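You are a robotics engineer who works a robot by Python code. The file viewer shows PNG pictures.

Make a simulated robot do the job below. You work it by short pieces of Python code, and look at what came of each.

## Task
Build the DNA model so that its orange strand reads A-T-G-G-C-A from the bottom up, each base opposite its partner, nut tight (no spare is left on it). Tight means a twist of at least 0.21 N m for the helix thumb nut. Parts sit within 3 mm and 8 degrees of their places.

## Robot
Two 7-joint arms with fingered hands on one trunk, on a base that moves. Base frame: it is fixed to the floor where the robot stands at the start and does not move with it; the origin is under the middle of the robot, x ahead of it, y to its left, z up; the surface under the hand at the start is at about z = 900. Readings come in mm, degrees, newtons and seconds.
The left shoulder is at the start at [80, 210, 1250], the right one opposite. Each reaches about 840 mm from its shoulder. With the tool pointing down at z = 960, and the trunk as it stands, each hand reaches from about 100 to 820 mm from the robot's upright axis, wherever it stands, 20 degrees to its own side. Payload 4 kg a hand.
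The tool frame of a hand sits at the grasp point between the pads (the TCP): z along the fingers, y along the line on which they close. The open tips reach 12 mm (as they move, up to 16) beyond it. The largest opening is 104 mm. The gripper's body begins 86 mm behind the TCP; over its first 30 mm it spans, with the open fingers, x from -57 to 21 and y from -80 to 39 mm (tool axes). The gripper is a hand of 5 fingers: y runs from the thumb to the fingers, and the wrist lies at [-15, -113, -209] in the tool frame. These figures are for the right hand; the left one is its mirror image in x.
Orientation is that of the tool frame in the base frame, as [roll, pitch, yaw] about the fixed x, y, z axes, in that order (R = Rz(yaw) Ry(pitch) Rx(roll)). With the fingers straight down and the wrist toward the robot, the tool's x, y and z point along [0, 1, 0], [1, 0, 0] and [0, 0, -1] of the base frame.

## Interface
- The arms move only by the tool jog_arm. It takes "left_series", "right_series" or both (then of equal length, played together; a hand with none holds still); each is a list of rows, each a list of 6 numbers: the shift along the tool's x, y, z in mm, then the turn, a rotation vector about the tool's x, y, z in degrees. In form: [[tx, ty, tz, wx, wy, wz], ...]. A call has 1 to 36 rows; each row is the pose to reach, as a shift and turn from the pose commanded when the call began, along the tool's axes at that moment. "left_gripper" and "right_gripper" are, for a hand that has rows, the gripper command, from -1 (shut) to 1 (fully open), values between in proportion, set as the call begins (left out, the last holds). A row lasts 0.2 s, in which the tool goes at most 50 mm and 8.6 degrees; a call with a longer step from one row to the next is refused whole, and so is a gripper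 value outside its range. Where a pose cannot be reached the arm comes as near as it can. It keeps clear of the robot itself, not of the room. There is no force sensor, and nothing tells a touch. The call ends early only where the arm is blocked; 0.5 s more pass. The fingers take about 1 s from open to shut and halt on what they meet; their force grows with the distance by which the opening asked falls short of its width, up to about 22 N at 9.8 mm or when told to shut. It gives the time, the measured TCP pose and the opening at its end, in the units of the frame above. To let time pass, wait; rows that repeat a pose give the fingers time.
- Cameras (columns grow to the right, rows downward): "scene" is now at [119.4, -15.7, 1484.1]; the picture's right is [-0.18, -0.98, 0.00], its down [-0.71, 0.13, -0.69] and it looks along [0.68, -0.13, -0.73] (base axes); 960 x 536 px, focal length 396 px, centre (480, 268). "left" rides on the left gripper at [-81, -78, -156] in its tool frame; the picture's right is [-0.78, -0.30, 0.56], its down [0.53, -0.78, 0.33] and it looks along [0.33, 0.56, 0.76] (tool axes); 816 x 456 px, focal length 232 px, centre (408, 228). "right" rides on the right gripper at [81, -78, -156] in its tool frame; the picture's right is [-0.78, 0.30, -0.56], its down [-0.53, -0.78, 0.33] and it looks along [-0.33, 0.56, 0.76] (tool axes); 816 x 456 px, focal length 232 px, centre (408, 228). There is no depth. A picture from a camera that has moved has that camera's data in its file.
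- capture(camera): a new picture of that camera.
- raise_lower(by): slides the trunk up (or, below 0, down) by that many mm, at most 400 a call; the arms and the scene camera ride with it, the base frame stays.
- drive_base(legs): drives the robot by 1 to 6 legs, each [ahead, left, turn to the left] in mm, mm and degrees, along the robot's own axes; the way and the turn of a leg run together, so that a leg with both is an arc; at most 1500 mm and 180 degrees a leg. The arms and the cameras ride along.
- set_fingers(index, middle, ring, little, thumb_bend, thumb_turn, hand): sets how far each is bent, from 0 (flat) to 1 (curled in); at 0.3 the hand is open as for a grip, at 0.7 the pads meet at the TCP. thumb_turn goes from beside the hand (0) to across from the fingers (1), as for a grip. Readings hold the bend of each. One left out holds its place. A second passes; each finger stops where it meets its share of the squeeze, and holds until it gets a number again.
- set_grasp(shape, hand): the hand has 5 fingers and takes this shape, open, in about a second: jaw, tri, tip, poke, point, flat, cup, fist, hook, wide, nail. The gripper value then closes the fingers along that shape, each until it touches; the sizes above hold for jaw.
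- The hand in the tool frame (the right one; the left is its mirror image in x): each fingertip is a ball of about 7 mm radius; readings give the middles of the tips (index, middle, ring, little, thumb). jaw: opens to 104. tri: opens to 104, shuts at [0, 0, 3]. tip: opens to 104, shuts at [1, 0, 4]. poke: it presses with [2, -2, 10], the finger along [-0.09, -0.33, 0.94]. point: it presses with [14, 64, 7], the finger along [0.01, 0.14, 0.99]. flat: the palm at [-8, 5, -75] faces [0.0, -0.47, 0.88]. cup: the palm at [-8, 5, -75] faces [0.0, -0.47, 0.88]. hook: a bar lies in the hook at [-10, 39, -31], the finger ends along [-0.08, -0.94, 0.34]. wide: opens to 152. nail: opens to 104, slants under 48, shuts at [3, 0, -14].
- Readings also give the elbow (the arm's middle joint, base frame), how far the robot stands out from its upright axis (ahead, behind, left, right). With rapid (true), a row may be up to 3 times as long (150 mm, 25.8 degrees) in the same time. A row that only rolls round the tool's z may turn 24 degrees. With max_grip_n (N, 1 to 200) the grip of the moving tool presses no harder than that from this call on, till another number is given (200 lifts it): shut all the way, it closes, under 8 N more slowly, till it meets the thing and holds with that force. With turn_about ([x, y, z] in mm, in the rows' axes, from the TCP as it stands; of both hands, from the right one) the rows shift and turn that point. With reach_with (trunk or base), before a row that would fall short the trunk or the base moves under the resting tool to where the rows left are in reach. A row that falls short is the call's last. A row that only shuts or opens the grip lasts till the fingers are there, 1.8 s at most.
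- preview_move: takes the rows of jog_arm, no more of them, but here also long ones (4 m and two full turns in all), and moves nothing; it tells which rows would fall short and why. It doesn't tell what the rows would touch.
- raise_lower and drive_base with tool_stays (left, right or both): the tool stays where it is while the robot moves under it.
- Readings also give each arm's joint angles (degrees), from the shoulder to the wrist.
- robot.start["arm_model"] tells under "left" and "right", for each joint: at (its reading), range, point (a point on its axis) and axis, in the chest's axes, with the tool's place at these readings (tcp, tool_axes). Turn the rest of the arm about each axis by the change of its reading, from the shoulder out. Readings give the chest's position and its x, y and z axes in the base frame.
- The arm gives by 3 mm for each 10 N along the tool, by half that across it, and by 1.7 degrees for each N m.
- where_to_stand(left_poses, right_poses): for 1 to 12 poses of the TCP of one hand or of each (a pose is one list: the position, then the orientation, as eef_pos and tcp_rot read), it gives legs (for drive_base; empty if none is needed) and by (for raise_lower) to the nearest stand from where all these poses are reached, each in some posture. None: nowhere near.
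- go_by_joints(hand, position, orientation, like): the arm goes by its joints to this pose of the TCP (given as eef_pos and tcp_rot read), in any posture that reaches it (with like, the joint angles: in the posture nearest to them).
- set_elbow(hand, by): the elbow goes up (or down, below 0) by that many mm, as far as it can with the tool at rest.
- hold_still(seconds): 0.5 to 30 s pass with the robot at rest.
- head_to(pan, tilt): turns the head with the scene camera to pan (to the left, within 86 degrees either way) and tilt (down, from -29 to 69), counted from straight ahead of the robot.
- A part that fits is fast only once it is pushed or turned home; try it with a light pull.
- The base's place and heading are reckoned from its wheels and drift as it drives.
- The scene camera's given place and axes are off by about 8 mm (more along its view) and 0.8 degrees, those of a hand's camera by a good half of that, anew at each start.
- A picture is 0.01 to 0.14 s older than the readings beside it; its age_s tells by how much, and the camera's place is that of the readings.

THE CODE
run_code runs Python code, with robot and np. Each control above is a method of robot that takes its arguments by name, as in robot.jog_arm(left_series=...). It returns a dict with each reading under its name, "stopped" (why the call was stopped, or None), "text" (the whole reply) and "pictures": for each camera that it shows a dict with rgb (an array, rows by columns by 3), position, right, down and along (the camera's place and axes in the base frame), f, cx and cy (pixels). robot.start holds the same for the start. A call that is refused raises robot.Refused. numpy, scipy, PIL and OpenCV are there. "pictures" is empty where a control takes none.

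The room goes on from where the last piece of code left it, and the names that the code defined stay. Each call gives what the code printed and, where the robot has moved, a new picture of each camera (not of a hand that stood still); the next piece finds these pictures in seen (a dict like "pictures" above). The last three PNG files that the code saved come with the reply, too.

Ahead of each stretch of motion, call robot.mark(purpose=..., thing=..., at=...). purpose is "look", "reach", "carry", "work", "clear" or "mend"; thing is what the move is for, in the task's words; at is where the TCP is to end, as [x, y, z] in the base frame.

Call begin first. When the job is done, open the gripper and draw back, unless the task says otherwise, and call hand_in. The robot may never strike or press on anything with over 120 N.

Request:
begin()

```text
The code runs in /workdir/runs/start0.
t: 0.0
left_eef_pos: [480.8, 469.0, 1139.5]
left_tcp_rot: [-180.0, 0.1, 90.0]
left_width: 103.5
left_shape: jaw
left_bend: [0.3, 0.3, 0.3, 0.3, 0.3, 0.97]
left_fingertips: [[-6.5, 58.5, 2.6], [10.8, 59.3, 4.1], [28.5, 59.6, -0.2], [43.0, 56.6, -18.7], [-0.5, -59.1, 2.7]]
left_joint angles: [70.9, 69.7, -39.8, 87.1, 61.8, -97.7, -5.0]
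left_elbow: [158.4, 475.5, 1132.8]
right_eef_pos: [478.0, -349.7, 1179.3]
right_tcp_rot: [-179.9, 0.0, 90.0]
right_width: 103.8
right_shape: jaw
right_bend: [0.3, 0.3, 0.3, 0.3, 0.3, 0.97]
right_fingertips: [[5.9, 58.3, 2.7], [-10.9, 59.0, 4.0], [-27.9, 59.0, 0.4], [-42.7, 57.3, -19.2], [0.0, -59.1, 1.7]]
right_joint angles: [52.1, 68.1, -27.9, 101.3, 51.0, -115.4, 10.9]
right_elbow: [241.9, -428.7, 1118.8]
trunk travel left (down, up): [-625.0, 215.0]
robot x, y, heading: [2.3, -1.8, 0.1]
stands out: [557.0, 270.0, 539.0, 499.0]
chest position: [3.0, 0.0, 1250.4]
chest axes: [[1.0, 0.0, -0.0023], [0.0, 1.0, -0.0003], [0.0023, 0.0003, 1.0]]
head pan, tilt: [-10.6, 46.4]
at 0 s; pictures: scene, right, left
```

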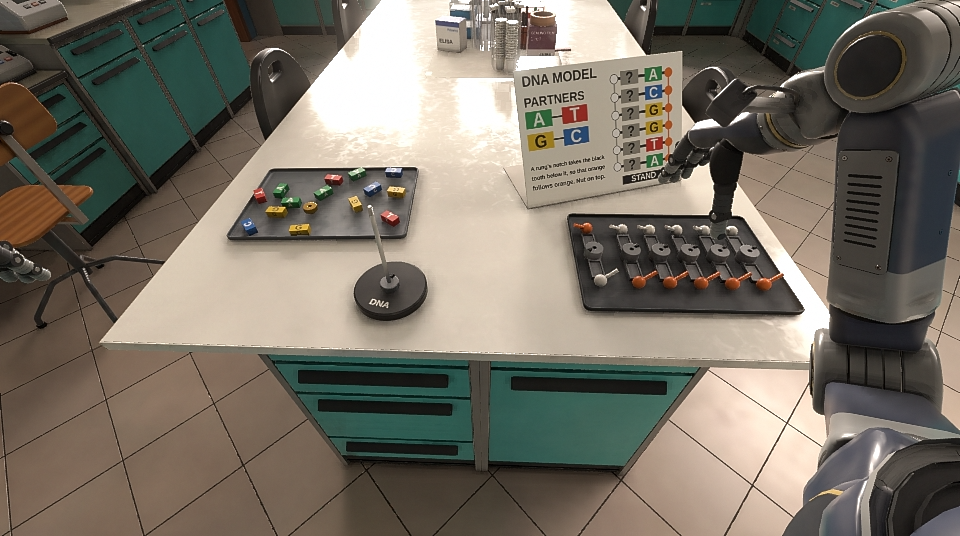

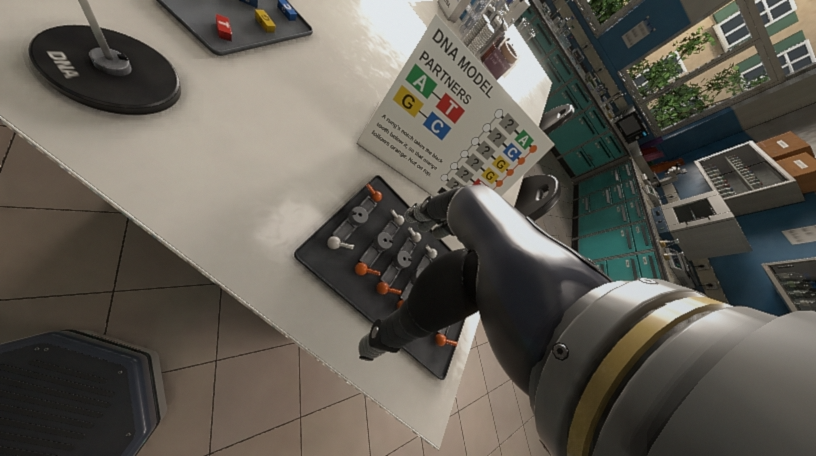

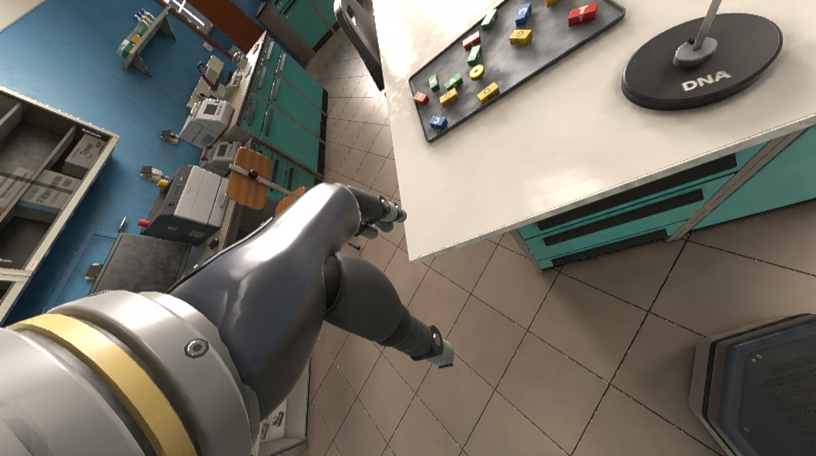

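```python
from PIL import Image
import cv2, json
print(robot.start.keys())
print(robot.start['arm_model'])
P=robot.start['pictures']
for k,v in P.items():
    print(k,{a:(b if a!='rgb' else b.shape) for a,b in v.items()})
def crop(p,x0,y0,x1,y1,s,name):
    im=Image.fromarray(p['rgb'][y0:y1,x0:x1]).resize(((x1-x0)*s,(y1-y0)*s),Image.BICUBIC)
    im.save(name)
crop(P['scene'],220,150,440,330,5,'a.png')
crop(P['scene'],555,195,815,325,5,'b.png')
crop(P['scene'],500,40,700,215,5,'c.png')
```

```text
dict_keys(['stopped', 'text', 't', 'left_eef_pos', 'left_tcp_rot', 'left_width', 'left_shape', 'left_bend', 'left_fingertips', 'left_joint angles', 'left_elbow', 'right_eef_pos', 'right_tcp_rot', 'right_width', 'right_shape', 'right_bend', 'right_fingertips', 'right_joint angles', 'right_elbow', 'trunk travel left (down, up)', 'robot x, y, heading', 'stands out', 'chest position', 'chest axes', 'head pan, tilt', 'pictures', 'arm_model'])
{'left': {'at': [70.91, 69.73, -39.79, 87.1, 61.77, -97.74, -5.01], 'range': [[-107.0, 107.0], [-66.0, 124.0], [-147.0, 147.0], [2.0, 147.0], [-164.0, 164.0], [-115.0, 115.0], [-172.0, 172.0]], 'point': [[76.9, 209.6, 70.3], [77.1, 209.6, 0.3], [104.8, 289.4, -30.7], [155.6, 474.7, -117.7], [217.8, 465.4, -42.5], [361.6, 483.1, 101.1], [403.9, 483.1, 45.4]], 'axis': [[-0.0023, -0.0003, 1.0], [0.945, -0.3271, 0.0021], [-0.3076, -0.8866, 0.3454], [0.655, -0.4606, -0.599], [-0.7049, -0.0867, -0.704], [0.0699, -0.9962, 0.0528], [-0.6046, -0.0002, 0.7966]], 'slides': [False, False, False, False, False, False, False], 'tcp': [475.8, 468.1, -107.7], 'tool_axes': [[-0.0003, 1.0, 0.0001], [1.0, 0.0003, 0.0035], [0.0035, 0.0001, -1.0]]}, 'right': {'at': [52.07, 68.05, -27.9, 101.27, 50.98, -115.37, 10.86], 'range': [[-107.0, 107.0], [-66.0, 124.0], [-147.0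, 147.0], [2.0, 147.0], [-164.0, 164.0], [-115.0, 115.0], [-172.0, 172.0]], 'point': [[76.9, -210.4, 70.2], [77.1, -210.4, 0.2], [128.5, -276.2, -33.3], [237.0, -430.4, -128.0], [266.5, -399.9, -39.6], [357.9, -365.4, 139.5], [400.2, -365.3, 83.7]], 'axis': [[0.0023, 0.0003, -1.0], [-0.7888, -0.6147, -0.002], [0.571, -0.7315, -0.3727], [-0.5906, -0.6813, 0.4324], [0.4477, 0.1692, 0.878], [0.1499, -0.9822, 0.1129], [0.6047, 0.0007, -0.7964]], 'slides': [False, False, False, False, False, False, False], 'tcp': [472.1, -350.2, -69.3], 'tool_axes': [[0.0002, 1.0, 0.001], [1.0, -0.0002, 0.0037], [0.0037, 0.001, -1.0]]}}
scene {'position': array([ 119.4,  -15.7, 1484.1]), 'right': array([-1.848e-01, -9.828e-01,  7.000e-04]), 'down': array([-0.7129,  0.1335, -0.6885]), 'along': array([ 0.6765, -0.1277, -0.7253]), 'f': 396.5, 'cx': 480.0, 'cy': 268.0, 'age_s': 0.12, 'rgb': (536, 960, 3)}
right {'position': array([ 399.8, -267.9, 1334.5]), 'right': array([ 0.297 , -0.7764,  0.5559]), 'down': array([-0.7771, -0.5348, -0.3318]), 'along': array([ 0.5548, -0.3334, -0.7622]), 'f': 232.5, 'cx': 408.0, 'cy': 228.0, 'age_s': 0.11, 'rgb': (456, 816, 3)}
left {'position': array([ 404.8,  388.6, 1295.7]), 'right': array([-0.2969, -0.7771, -0.5549]), 'down': array([-0.7766,  0.5347, -0.3333]), 'along': array([ 0.5556,  0.3319, -0.7622]), 'f': 232.5, 'cx': 408.0, 'cy': 228.0, 'age_s': 0.133, 'rgb': (456, 816, 3)}
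at 0 s; pictures: a.png, b.png, c.png
```

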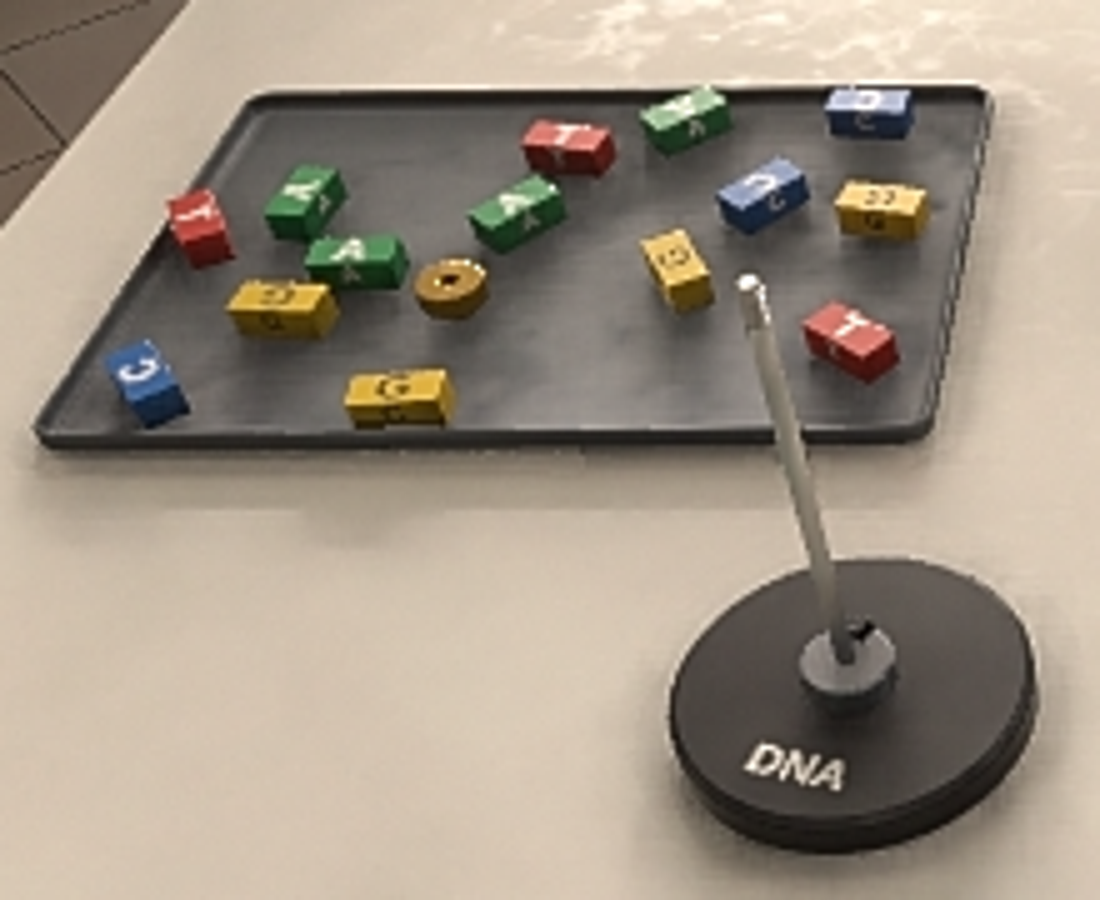

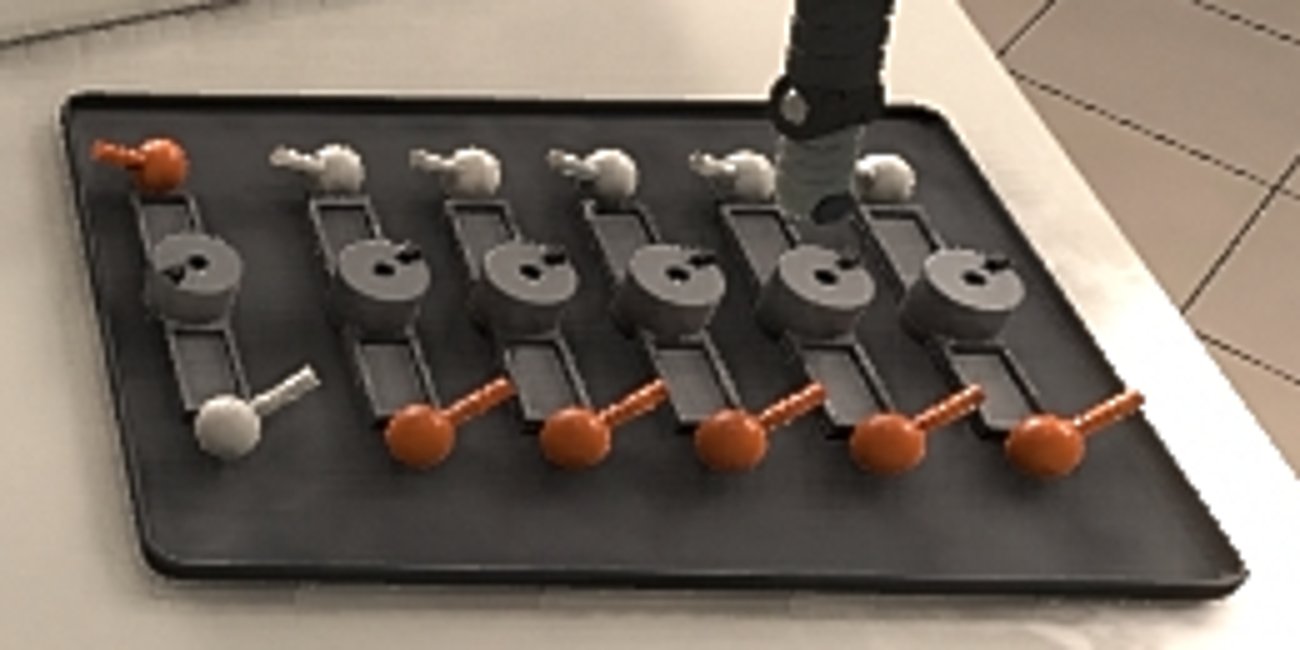

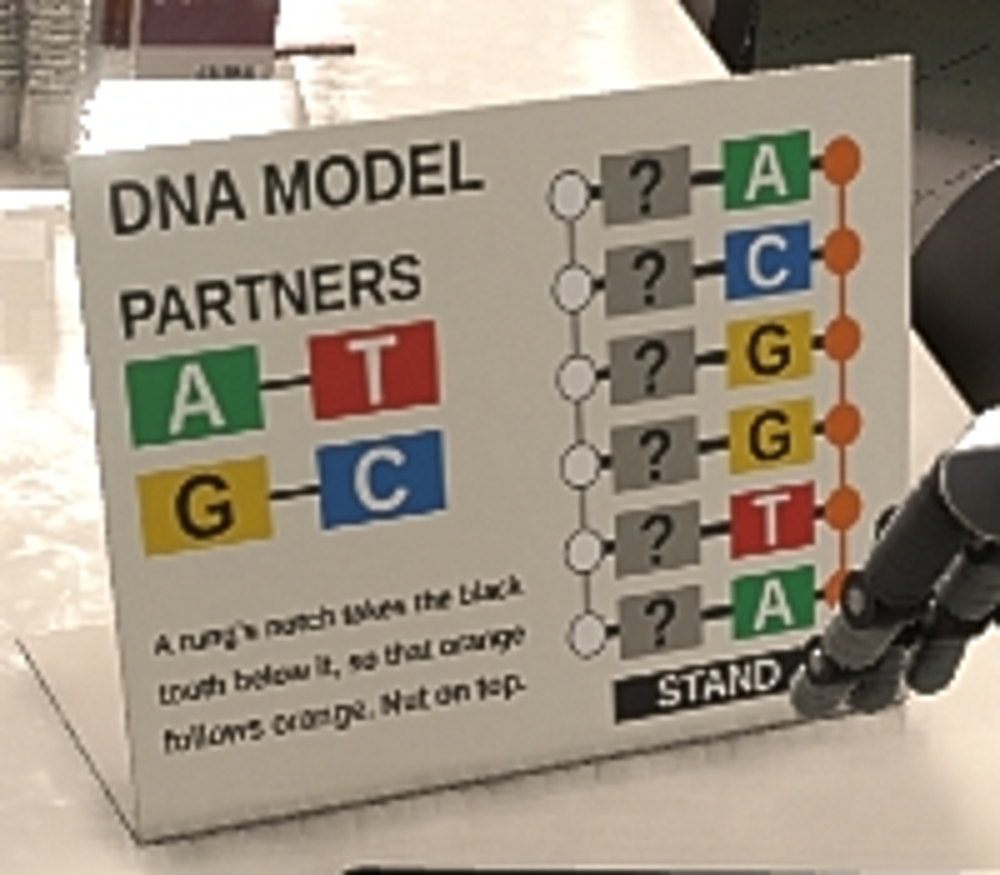

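```python
from scipy.spatial.transform import Rotation as Rot
from scipy.optimize import least_squares
np.set_printoptions(precision=2,suppress=True,linewidth=160)
def ray(p,u,v):
    d=np.array(p['along'])+np.array(p['right'])*(u-p['cx'])/p['f']+np.array(p['down'])*(v-p['cy'])/p['f']
    return np.array(p['position']),d/np.linalg.norm(d)
def onz(p,u,v,z):
    o,d=ray(p,u,v); return o+d*(z-o[2])/d[2]
def proj(p,X):
    X=np.array(X,float)-np.array(p['position'])
    z=X@np.array(p['along'])
    return np.stack([p['cx']+p['f']*(X@np.array(p['right']))/z,p['cy']+p['f']*(X@np.array(p['down']))/z],-1)
def tri(obs):
    A=np.zeros((3,3));b=np.zeros(3)
    for p,u,v in obs:
        o,d=ray(p,u,v);M=np.eye(3)-np.outer(d,d);A+=M;b+=M@o
    X=np.linalg.solve(A,b)
    return X,[np.round(proj(p,X)-[u,v],1) for p,u,v in obs]
from PIL import ImageDraw
def zoom(p,x0,y0,x1,y1,s,name,pts=None,lines=None,grid=True,gain=1.0,gam=1.0):
    rgb=p['rgb'] if isinstance(p,dict) else p
    x0=max(0,int(x0));y0=max(0,int(y0));x1=min(rgb.shape[1],int(x1));y1=min(rgb.shape[0],int(y1))
    a=np.clip(((rgb[y0:y1,x0:x1].astype(float)/255)**gam)*255*gain,0,255).astype(np.uint8)
    im=Image.fromarray(a).resize(((x1-x0)*s,(y1-y0)*s),Image.BICUBIC)
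    d=ImageDraw.Draw(im)
    if grid:
        st=10 if s>=5 else 20
        for x in range((x0//st+1)*st,x1,st):
            d.line([((x-x0)*s,0),((x-x0)*s,8)],fill=(0,255,255)); d.text(((x-x0)*s+2,8),str(x),fill=(0,255,255))
        for y in range((y0//st+1)*st,y1,st):
            d.line([(0,(y-y0)*s),(8,(y-y0)*s)],fill=(0,255,255)); d.text((10,(y-y0)*s-4),str(y),fill=(0,255,255))
    if lines is not None:
        for L in lines:
            d.line([((u-x0)*s,(v-y0)*s) for u,v in L],fill=(255,0,255),width=1)
    if pts is not None:
        for u,v in pts:
            X=(u-x0)*s;Y=(v-y0)*s
            d.line([(X-4,Y),(X+4,Y)],fill=(0,255,0));d.line([(X,Y-4),(X,Y+4)],fill=(0,255,0))
    im.save(name)
def avg(cam,n=6):
    ps=[robot.capture(camera=cam)['pictures'][cam] for i in range(n)]
    p=dict(ps[-1]);p['rgb']=np.mean([q['rgb'].astype(float) for q in ps],0).round().astype(np.uint8)
    return p
S0=avg('scene');R0=avg('right');L0=avg('left')
zoom(R0,280,160,480,390,5,'a.png',gam=0.7)
zoom(L0,395,0,645,150,5,'b.png',gam=0.8)
zoom(L0,610,0,816,120,6,'c.png',gam=0.7)
print(S0['position'],R0['position'],L0['position'])
```

```text
[ 119.4  -15.7 1484.1] [ 399.8 -267.9 1334.5] [ 404.8  388.6 1295.7]
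at 0 s; pictures: a.png, b.png, c.png
```

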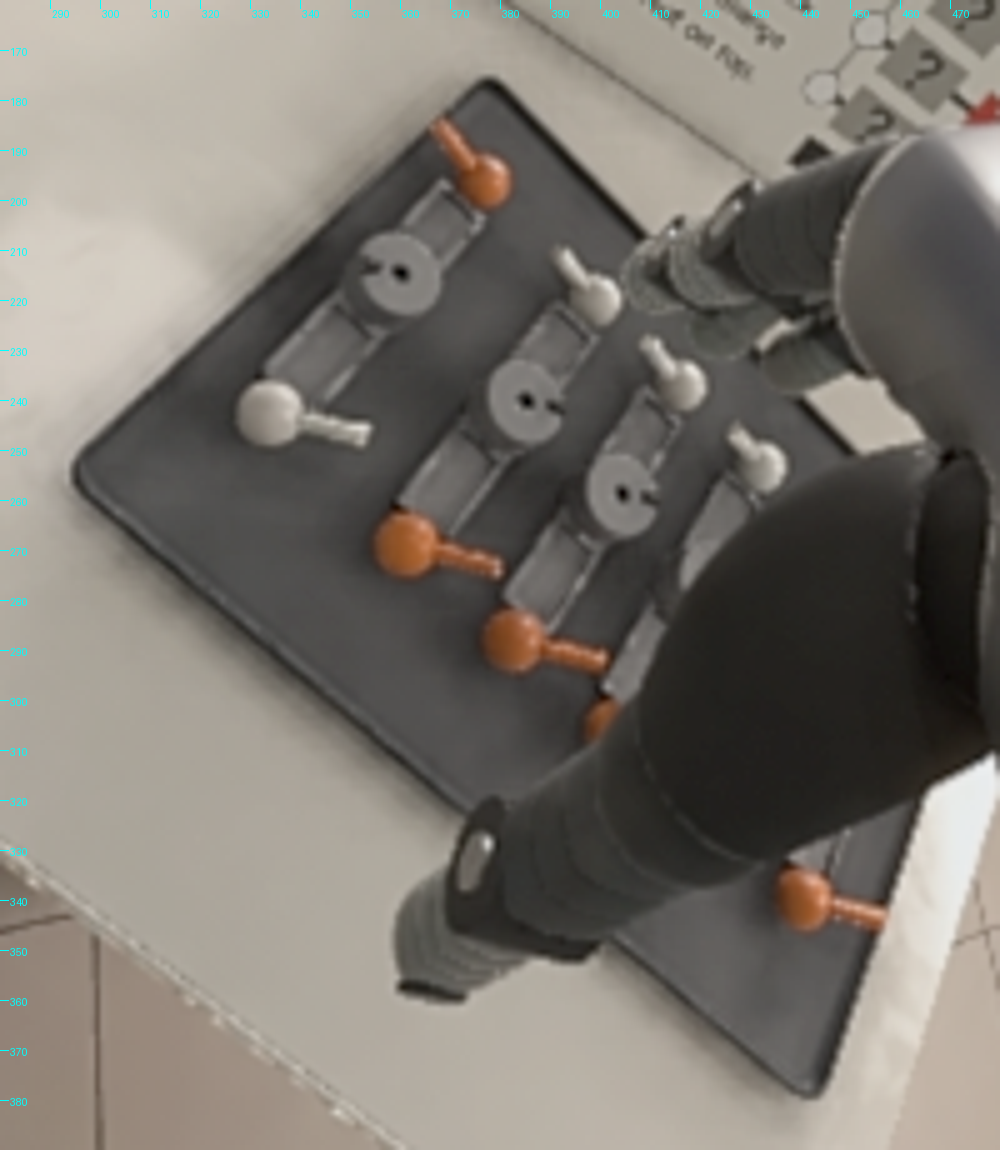

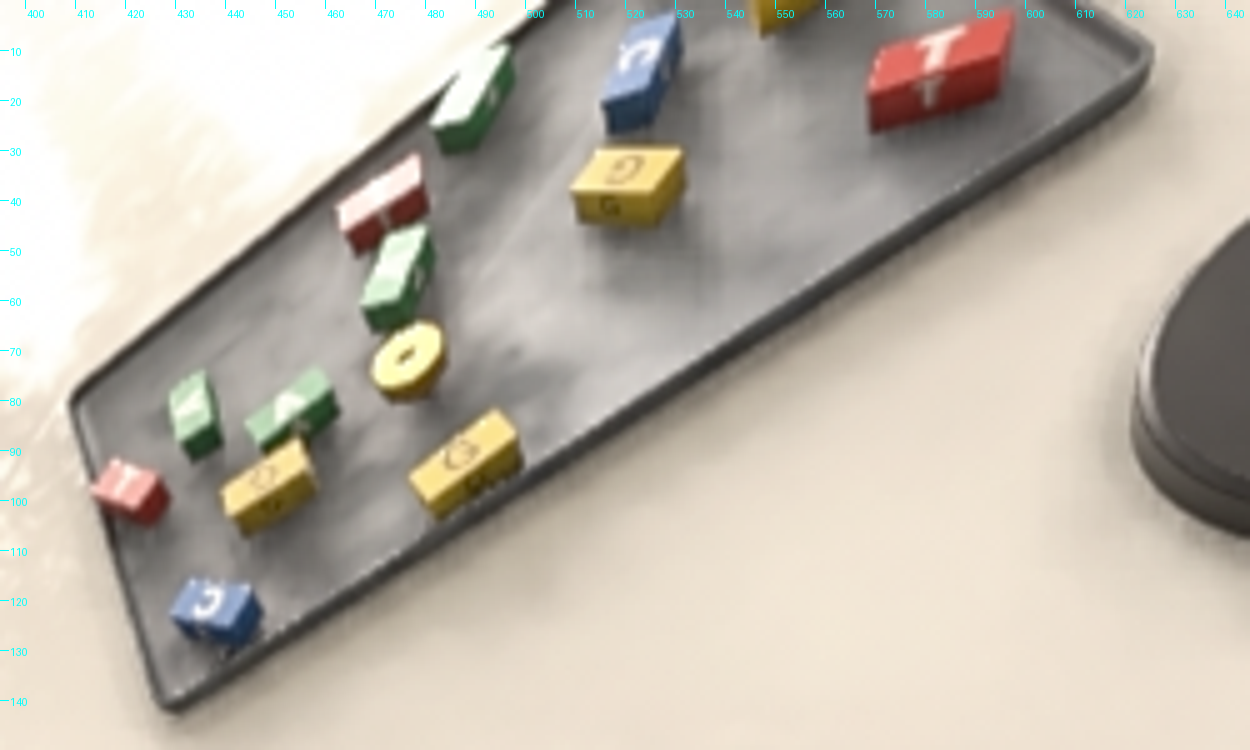

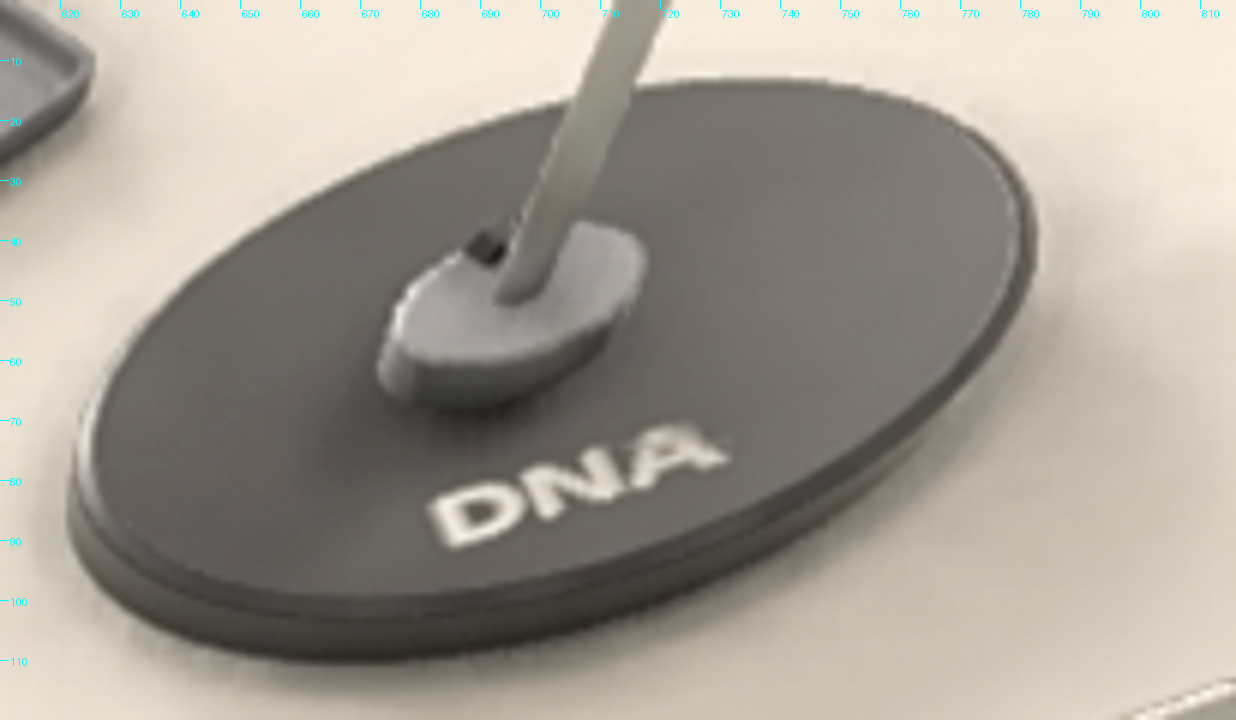

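```python
zoom(S0,345,195,440,325,9,'a.png',gam=0.7)
zoom(S0,565,210,700,300,10,'b.png',gam=0.7)
zoom(R0,20,0,320,130,4,'c.png',gam=0.7)
```

```text
at 0 s; pictures: a.png, b.png, c.png
```

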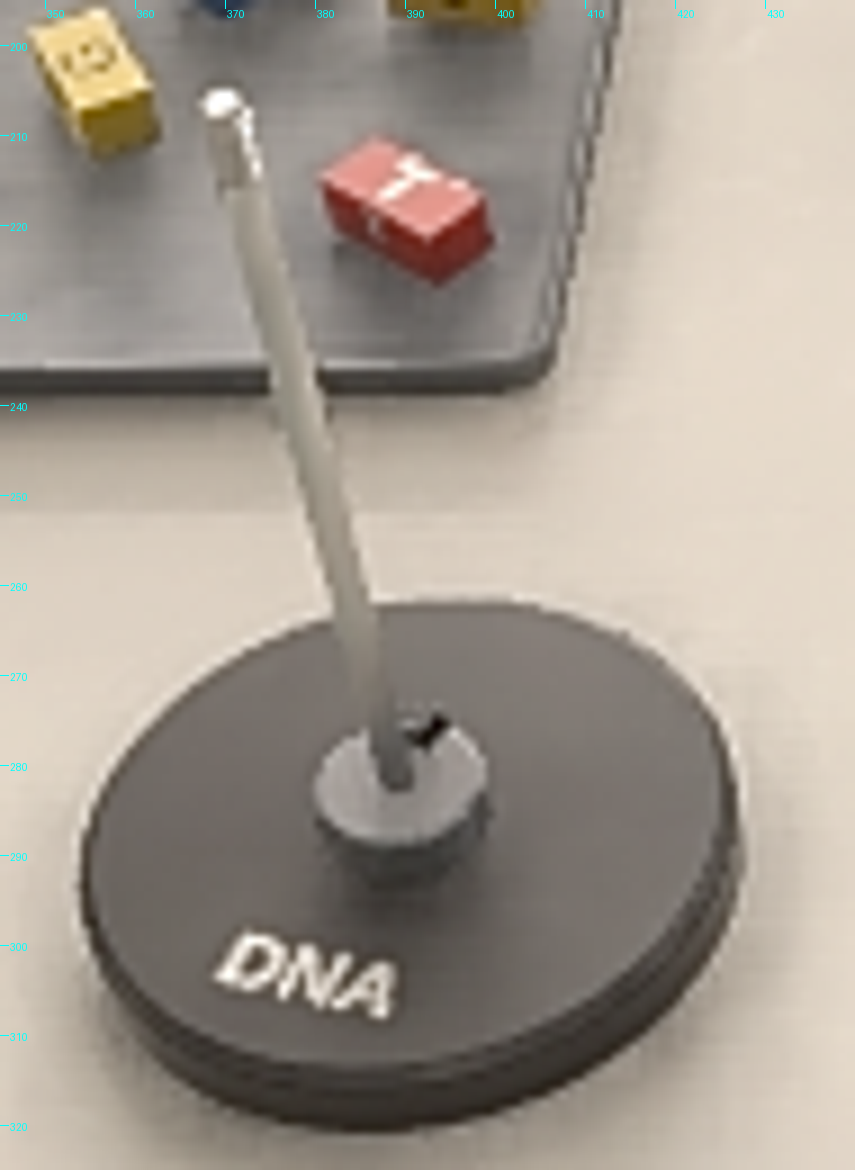

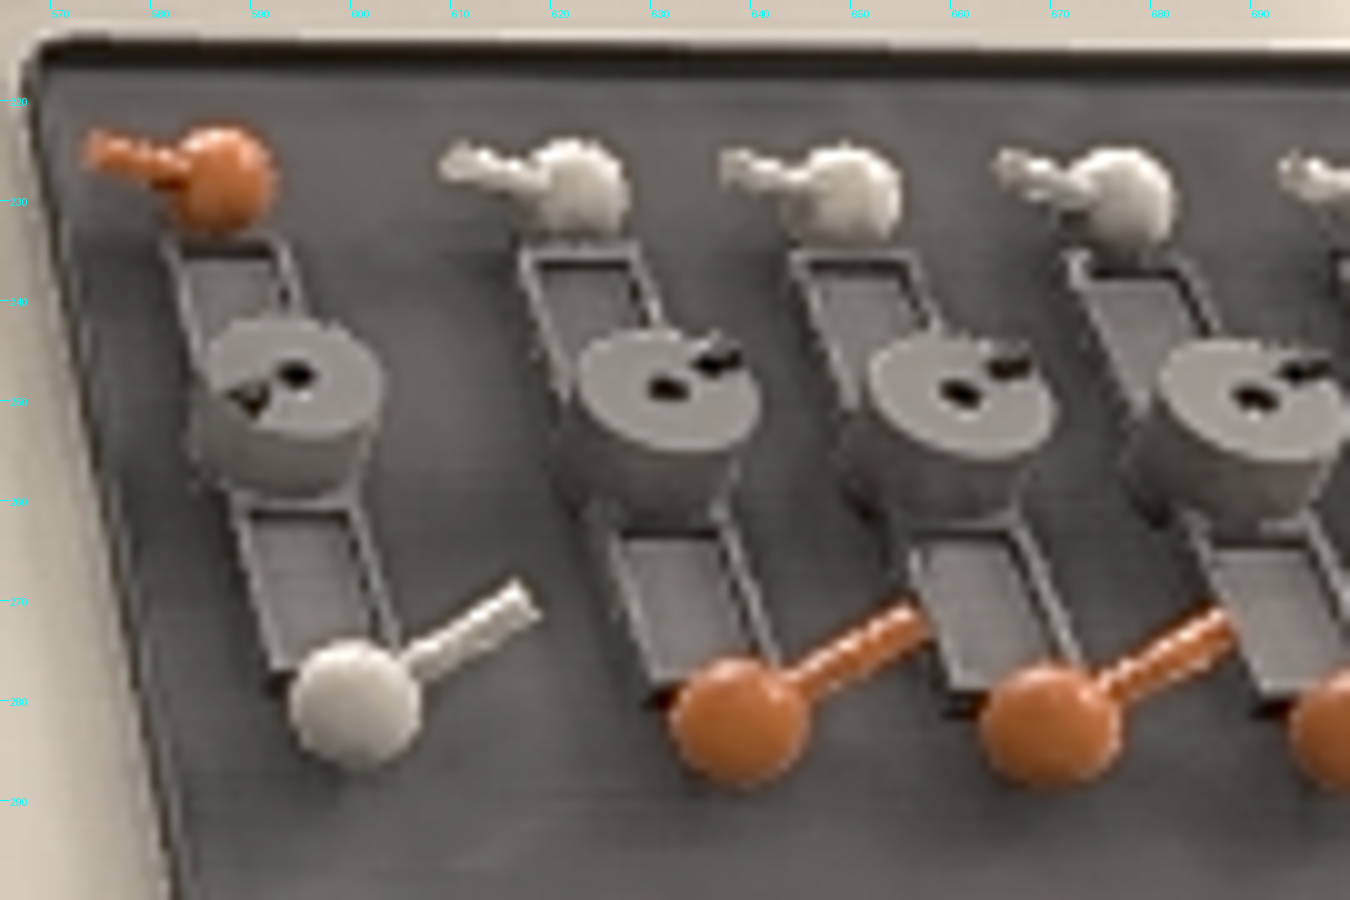

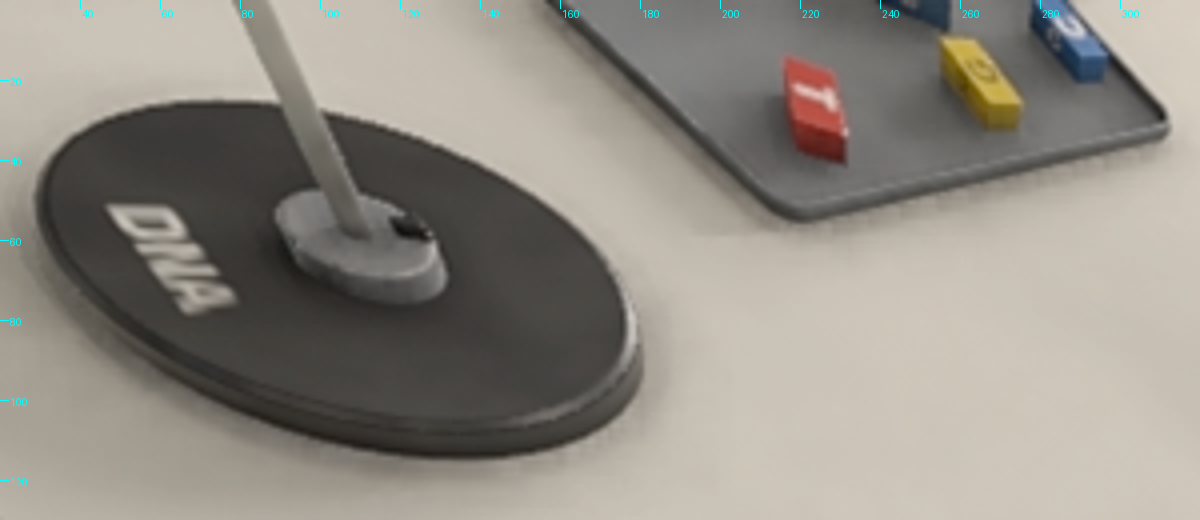

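```python
print('stand hub',tri([(S0,389.7,282.0),(L0,696.3,48.8),(R0,109.5,58.5)]))
print('stand hub LR',tri([(L0,696.3,48.8),(R0,109.5,58.5)]))
print('tooth',tri([(S0,392.5,276.2),(L0,691,41),(R0,122.5,56.5)]))
print('r1',tri([(S0,594.5,247.5),(R0,360.2,214.4)]))
print('r2',tri([(S0,631.8,248.8),(R0,385.2,240.0)]))
print('r3',tri([(S0,661.0,249.5),(R0,404.5,258.8)]))
print('r1 o',tri([(S0,587,228),(R0,377,196.3)]))
print('r1 w',tri([(S0,600.6,280.4),(R0,333.8,242.5)]))
print('r2 w',tri([(S0,622.5,229),(R0,399.3,220)]))
print('r2 o',tri([(S0,639,282.2),(R0,361.2,268.8)]))
print('r1 stub w',tri([(S0,617,269.6),(R0,353.5,246.5)]))
print('r1 stub o',tri([(S0,574.3,225),(R0,367.8,184.5)]))
print('r1 tooth',tri([(S0,590,250),(R0,354,213)]))
print('r2 tooth',tri([(S0,636.5,246),(R0,391.3,241)]))
print('T top',tri([(S0,389.8,215.5),(L0,583.5,9.5),(R0,223.5,24.5)]))
print('nut',tri([(S0,310,206),(L0,476.3,71)]))
print('table corner L',tri([(S0,100,343),(L0,410,259)]))
for z in (1040,1060,1080): print(onz(S0,369.5,206.5,z))
```

```text
stand hub (array([639.76,  67.49, 931.  ]), [array([-4.9, -2.8]), array([6. , 0.1]), array([6.2, 5.5])])
stand hub LR (array([640.84,  73.68, 935.03]), [array([0.7, 0.7]), array([ 0.5, -0.7])])
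tooth (array([653.15,  62.3 , 932.53]), [array([-5.2, -3.1]), array([6.3, 0.2]), array([6.3, 5.8])])
r1 (array([ 631.47, -333.86,  956.41]), [array([-2.4, -2.3]), array([0. , 3.4])])
r2 (array([ 612.97, -400.52,  958.  ]), [array([-3.2, -2.1]), array([0.5, 3.6])])
r3 (array([ 602.91, -455.96,  954.7 ]), [array([-3.8, -1.6]), array([1.1, 3.6])])
r1 o (array([ 696.82, -346.63,  948.51]), [array([-1.7, -2. ]), array([-0.3,  2.6])])
r1 w (array([ 563.77, -321.35,  937.69]), [array([-3.2, -2.4]), array([0.5, 4.1])])
r2 w (array([ 674.29, -411.57,  954.63]), [array([-2.4, -2.1]), array([0.1, 3.1])])
r2 o (array([ 547.47, -389.03,  935.59]), [array([-4., -2.]), array([1.1, 4.1])])
r1 stub w (array([ 569.59, -352.24,  953.95]), [array([-3.1, -2.1]), array([0.6, 3.7])])
r1 stub o (array([ 696.2 , -316.37,  962.51]), [array([-1.7, -2.3]), array([-0.4,  2.9])])
r1 tooth (array([ 626.33, -322.57,  956.67]), [array([-2.4, -2.3]), array([-0. ,  3.5])])
r2 tooth (array([ 618.83, -413.14,  957.63]), [array([-3.2, -2. ]), array([0.6, 3.5])])
T top (array([849.68,  63.26, 923.26]), [array([-4.6, -2.7]), array([4.4, 1.2]), array([3.6, 3. ])])
nut (array([953.  , 245.2 , 899.62]), [array([-0.7, -3.2]), array([1.8, 2.9])])
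table corner L (array([652.18, 606.7 , 849.31]), [array([-0.,  0.]), array([ 0., -0.])])
[ 721.32   74.37 1040.  ]
[ 694.22   70.32 1060.  ]
[ 667.11   66.26 1080.  ]
at 0 s; pictures: none, as the robot has not moved
```

```python
blk_px={'C1':(248.5,225),'T1':(259.3,192.7),'A1':(281,188.3),'A2':(291.3,200),'G1':(276,209),'G2':(299.5,227),'nut':(310,205.5),'A3':(323.5,190.7),'T2':(333.8,177),'A4':(357,171.5),'C2':(372.5,186.5),'C3':(394,170.5),'G3':(396.3,189),'G4':(354.8,201.5),'T3':(389.8,215.5)}
for k,(u,v) in blk_px.items(): print(k,onz(S0,u,v,918))
for n,(u,v) in {'tl':(100,343),'tr':(810,360),'trayL':(228,237),'trayL2':(406,237),'trayL3':(418,168),'trayL4':(271,168),'trayR':(568,215),'trayR2':(586,310),'trayR3':(804,312),'trayR4':(743,217),'card1':(528,208),'card2':(680,182),'card3':(504,168)}.items(): print(n,onz(S0,u,v,902))
for n,(u,v) in {'cabL':(347,461),'cabM':(481,470),'cabR':(622,473)}.items(): print(n,onz(S0,u,v,0),onz(S0,u,v,80))
for u,v in [(594.5,247.5),(631.8,248.8),(661,249.5),(690.7,249.8),(720.3,250.3),(749.8,250.7)]: print(onz(S0,u,v,928))
for u,v in [(80,340),(150,350),(165,400),(155,440)]: print('base',onz(R0,u,v,250),onz(R0,u,v,150))
zoom(S0,0,0,960,536,1,'a.png')
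print(robot.start['text'])
```

```text
C1 [868.68 359.62 918.  ]
T1 [989.82 359.2  918.  ]
A1 [999.07 310.82 918.  ]
A2 [945.61 279.79 918.  ]
G1 [916.63 309.57 918.  ]
G2 [841.14 248.91 918.  ]
nut [915.8  234.41 918.  ]
A3 [969.89 208.49 918.  ]
T2 [1025.35  187.83  918.  ]
A4 [1039.99  131.1   918.  ]
C2 [965.82  92.21 918.  ]
C3 [1027.24   37.88  918.  ]
G3 [944.63  35.46 918.  ]
G4 [912.27 133.   918.  ]
T3 [844.93  54.09 918.  ]
tl [608.06 555.01 902.  ]
tr [ 354.54 -617.69  902.  ]
trayL [855.51 405.76 902.  ]
trayL2 [783.95  23.55 902.  ]
trayL3 [1053.26  -23.81  902.  ]
trayL4 [1125.07  360.41  902.  ]
trayR [ 791.3  -350.07  902.  ]
trayR2 [ 521.73 -290.18  902.  ]
trayR3 [ 443.74 -681.25  902.  ]
trayR4 [ 710.05 -744.62  902.  ]
card1 [ 833.64 -265.85  902.  ]
card2 [ 865.63 -675.45  902.  ]
card3 [1011.22 -248.76  902.  ]
cabL [667.16 357.82   0.  ] [637.63 337.68  80.  ]
cabM [ 550.87 -101.44    0.  ] [527.61 -96.82  80.  ]
cabR [ 451.26 -579.47    0.  ] [ 433.38 -549.08   80.  ]
[ 651.7  -353.16  928.  ]
[ 634.16 -426.07  928.  ]
[ 621.36 -483.28  928.  ]
[ 609.49 -541.93  928.  ]
[ 597.14 -599.96  928.  ]
[ 585.11 -657.84  928.  ]
base [248.19  52.62 250.  ] [234.21  82.18 150.  ]
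base [272.34 -95.06 250.  ] [260.59 -79.13 150.  ]
base [ 174.18 -211.63  250.  ] [ 153.38 -206.44  150.  ]
base [  89.99 -252.43  250.  ] [  61.43 -251.01  150.  ]
t: 0.0
left_eef_pos: [480.8, 469.0, 1139.5]
left_tcp_rot: [-180.0, 0.1, 90.0]
left_width: 103.5
left_shape: jaw
left_bend: [0.3, 0.3, 0.3, 0.3, 0.3, 0.97]
left_fingertips: [[-6.5, 58.5, 2.6], [10.8, 59.3, 4.1], [28.5, 59.6, -0.2], [43.0, 56.6, -18.7], [-0.5, -59.1, 2.7]]
left_joint angles: [70.9, 69.7, -39.8, 87.1, 61.8, -97.7, -5.0]
left_elbow: [158.4, 475.5, 1132.8]
right_eef_pos: [478.0, -349.7, 1179.3]
right_tcp_rot: [-179.9, 0.0, 90.0]
right_width: 103.8
right_shape: jaw
right_bend: [0.3, 0.3, 0.3, 0.3, 0.3, 0.97]
right_fingertips: [[5.9, 58.3, 2.7], [-10.9, 59.0, 4.0], [-27.9, 59.0, 0.4], [-42.7, 57.3, -19.2], [0.0, -59.1, 1.7]]
right_joint angles: [52.1, 68.1, -27.9, 101.3, 51.0, -115.4, 10.9]
right_elbow: [241.9, -428.7, 1118.8]
trunk travel left (down, up): [-625.0, 215.0]
robot x, y, heading: [2.3, -1.8, 0.1]
stands out: [557.0, 270.0, 539.0, 499.0]
chest position: [3.0, 0.0, 1250.4]
chest axes: [[1.0, 0.0, -0.0023], [0.0, 1.0, -0.0003], [0.0023, 0.0003, 1.0]]
head pan, tilt: [-10.6, 46.4]
at 0 s; pictures: a.png
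```

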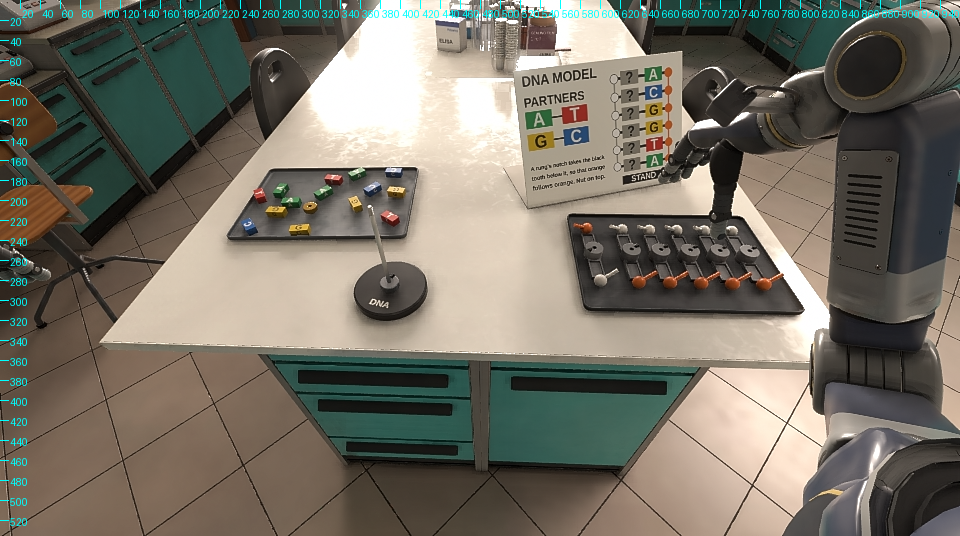

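```python
AM=robot.start['arm_model']
def rodr(a,t):
    K=np.array([[0,-a[2],a[1]],[a[2],0,-a[0]],[-a[1],a[0],0]]);return np.eye(3)+np.sin(t)*K+(1-np.cos(t))*K@K
class Arm:
    def __init__(s,h):
        m=AM[h];s.q0=np.array(m['at']);s.rng=np.array(m['range']);s.pt=np.array(m['point']);s.ax=np.array(m['axis']);s.ax/=np.linalg.norm(s.ax,axis=1)[:,None]
        s.p=np.array(m['tcp']);s.R=Rot.from_matrix(np.array(m['tool_axes']).T).as_matrix()
    def fk(s,q):
        R=np.eye(3);t=np.zeros(3);ax=[];pt=[]
        for i in range(7):
            ax.append(R@s.ax[i]);pt.append(R@s.pt[i]+t)
            Ri=rodr(s.ax[i],np.radians(q[i]-s.q0[i]));t=R@(s.pt[i]-Ri@s.pt[i])+t;R=R@Ri
        return R@s.p+t,R@s.R,np.array(ax),np.array(pt)
    def ik(s,p,R,q,it=60,marg=3,center=0.0):
        q=np.array(q,float);lo=s.rng[:,0]+marg;hi=s.rng[:,1]-marg;q=np.clip(q,lo,hi)
        for k in range(it):
            pp,RR,ax,pt=s.fk(q)
            e=np.r_[(p-pp)/300,Rot.from_matrix(R@RR.T).as_rotvec()]
            if np.linalg.norm(e)<5e-4 and (center==0 or k>3):break
            J=np.r_[np.cross(ax,pp-pt).T/300,ax.T]
            n=np.linalg.norm(e); ee=e*min(1,0.4/max(n,1e-9))
            free=np.ones(7,bool)
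            for _ in range(3):
                Jf=J*free
                Ji=Jf.T@np.linalg.inv(Jf@Jf.T+1e-3*np.eye(6))
                dq=Ji@ee
                if center and k<it//2:
                    x=(q-(lo+hi)/2)/((hi-lo)/2)
                    dq=dq-center*(np.eye(7)-Ji@Jf)@(x**5*free)
                qn=q+np.degrees(dq);bad=((qn<lo)&(q<=lo+1e-6))|((qn>hi)&(q>=hi-1e-6))
                if not (bad&free).any():break
                free&=~bad
            q=np.clip(qn,lo,hi)
        pp,RR,ax,pt=s.fk(q)
        return q,np.linalg.norm(p-pp),np.degrees(np.linalg.norm(Rot.from_matrix(R@RR.T).as_rotvec())),pt
ARM={h:Arm(h) for h in('left','right')}
RD=np.array([[0,1,0],[1,0,0],[0,0,-1.]])
def Rz(a):return Rot.from_euler('z',a,degrees=True).as_matrix()
def Ry(a):return Rot.from_euler('y',a,degrees=True).as_matrix()
def Rx(a):return Rot.from_euler('x',a,degrees=True).as_matrix()
def ori(h,psi,lean=0,pitch=0): return Rz(psi)@RD@Rx(pitch)@Ry(lean if h=='right' else -lean)
def yawrange(h,p,lean,zc=1250,show=False):
    A=ARM[h];p=np.array(p,float)-[0,0,zc]
    sg=1 if h=='right' else -1
    q=A.q0.copy();ps0=20*sg
    for t in np.linspace(0,1,8)[1:]:
        q,e,er,_=A.ik(A.p+(p-A.p)*t,ori(h,ps0*t,lean*t),q,center=0.2)
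    out=[]
    ok0=e<2 and er<1
    for d in(-1,1):
        qq=q.copy();last=None
        for ps in np.arange(ps0,ps0+d*230,d*10):
            qq,e,er,pt=A.ik(p,ori(h,ps,lean),qq,center=0.2,it=30)
            if show:print(ps,qq.round(),round(e),round(er),pt[3].round()+[0,0,zc])
            if e>2 or er>1:
                if ok0 or last is not None:break
            else:last=ps
        out.append(last)
    return out
import time;t=time.time()
for zc in(1250,1400):
  for nm,h,p in[('standR','right',[411,103,950]),('standR top','right',[411,103,1130]),('standL','left',[411,103,950]),('standL top','left',[411,103,1100]),('r1','right',[510,-310,920]),('r6','right',[510,-620,920]),('T1','left',[694,457,915]),('A4','left',[790,244,915]),('T3','left',[615,128,915])]:
    print(zc,nm,[yawrange(h,p,l,zc) for l in(0,35)])
print(time.time()-t)
```

```text
1250 standR [[np.int64(-100), np.int64(220)], [np.int64(-110), np.int64(120)]]
1250 standR top [[np.int64(-80), np.int64(180)], [np.int64(-50), np.int64(120)]]
1250 standL [[np.int64(-230), np.int64(80)], [np.int64(-240), np.int64(140)]]
1250 standL top [[np.int64(-220), np.int64(100)], [np.int64(-130), np.int64(50)]]
1250 r1 [[np.int64(-190), np.int64(170)], [np.int64(-170), np.int64(70)]]
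1250 r6 [[np.int64(-130), np.int64(20)], [np.int64(-160), None]]
1250 T1 [[None, np.int64(70)], [None, np.int64(120)]]
1250 A4 [[None, None], [None, np.int64(80)]]
1250 T3 [[np.int64(-100), np.int64(100)], [np.int64(-50), np.int64(130)]]
1400 standR [[np.int64(-100), np.int64(170)], [np.int64(-90), np.int64(90)]]
1400 standR top [[np.int64(-100), np.int64(220)], [np.int64(-120), np.int64(120)]]
1400 standL [[np.int64(-220), np.int64(180)], [np.int64(-240), np.int64(130)]]
1400 standL top [[np.int64(-230), np.int64(80)], [np.int64(-240), np.int64(140)]]
1400 r1 [[np.int64(-150), np.int64(110)], [np.int64(-150), np.int64(30)]]
1400 r6 [[np.int64(-100), None], [np.int64(-140), None]]
1400 T1 [[None, None], [None, np.int64(90)]]
1400 A4 [[None, None], [None, None]]
1400 T3 [[np.int64(-70), np.int64(70)], [np.int64(-20), np.int64(100)]]
7.368019342422485
at 0 s; pictures: none, as the robot has not moved
```

```python
ax_px={'C1':((128,347),(158,391)),'T1':((188,193),(209,235)),'A1':((283,210),(323,168)),'A2':((316,248),(395,248)),'G1':((237,295),(323,294)),'G2':((351,387),(442,383)),'A3':((482,221),(552,182)),'T2':((530,132),(604,137)),'A4':((652,121),(718,95)),'C2':((731,202),(794,168)),'C3':((829,99),(910,99)),'G3':((842,194),(922,200)),'G4':((661,235),(688,278)),'T3':((822,312),(878,346))}
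B0={}
for k,(a,b) in ax_px.items():
    A=onz(S0,220+a[0]/5,150+a[1]/5,918);B=onz(S0,220+b[0]/5,150+b[1]/5,918)
    d=B-A;B0[k]=((A+B)/2,np.degrees(np.arctan2(d[1],d[0]))%180);print(k,(A+B)/2,round(B0[k][1]),round(np.linalg.norm(d),1))
zoom(L0,490,100,816,456,3,'a.png',gam=0.7)
zoom(S0,240,335,730,500,3,'b.png',gam=0.7)
zoom(R0,0,100,460,456,2,'c.png',gam=0.7)
```

```text
C1 [873.13 360.37 918.  ] 30 39.0
T1 [989.44 358.28 918.  ] 24 41.0
A1 [1001.63  312.01  918.  ] 157 35.7
A2 [947.31 280.47 918.  ] 79 37.2
G1 [917.02 309.63 918.  ] 80 39.1
G2 [841.21 249.32 918.  ] 83 38.9
A3 [971.78 208.69 918.  ] 131 40.7
T2 [1026.    188.87  918.  ] 73 38.6
A4 [1039.59  130.96  918.  ] 119 37.3
C2 [963.81  92.06 918.  ] 128 38.2
C3 [1030.56   38.01  918.  ] 79 41.7
G3 [942.94  35.33 918.  ] 72 39.8
G4 [913.23 132.87 918.  ] 20 38.5
T3 [843.91  53.8  918.  ] 40 37.7
at 0 s; pictures: a.png, b.png, c.png
```

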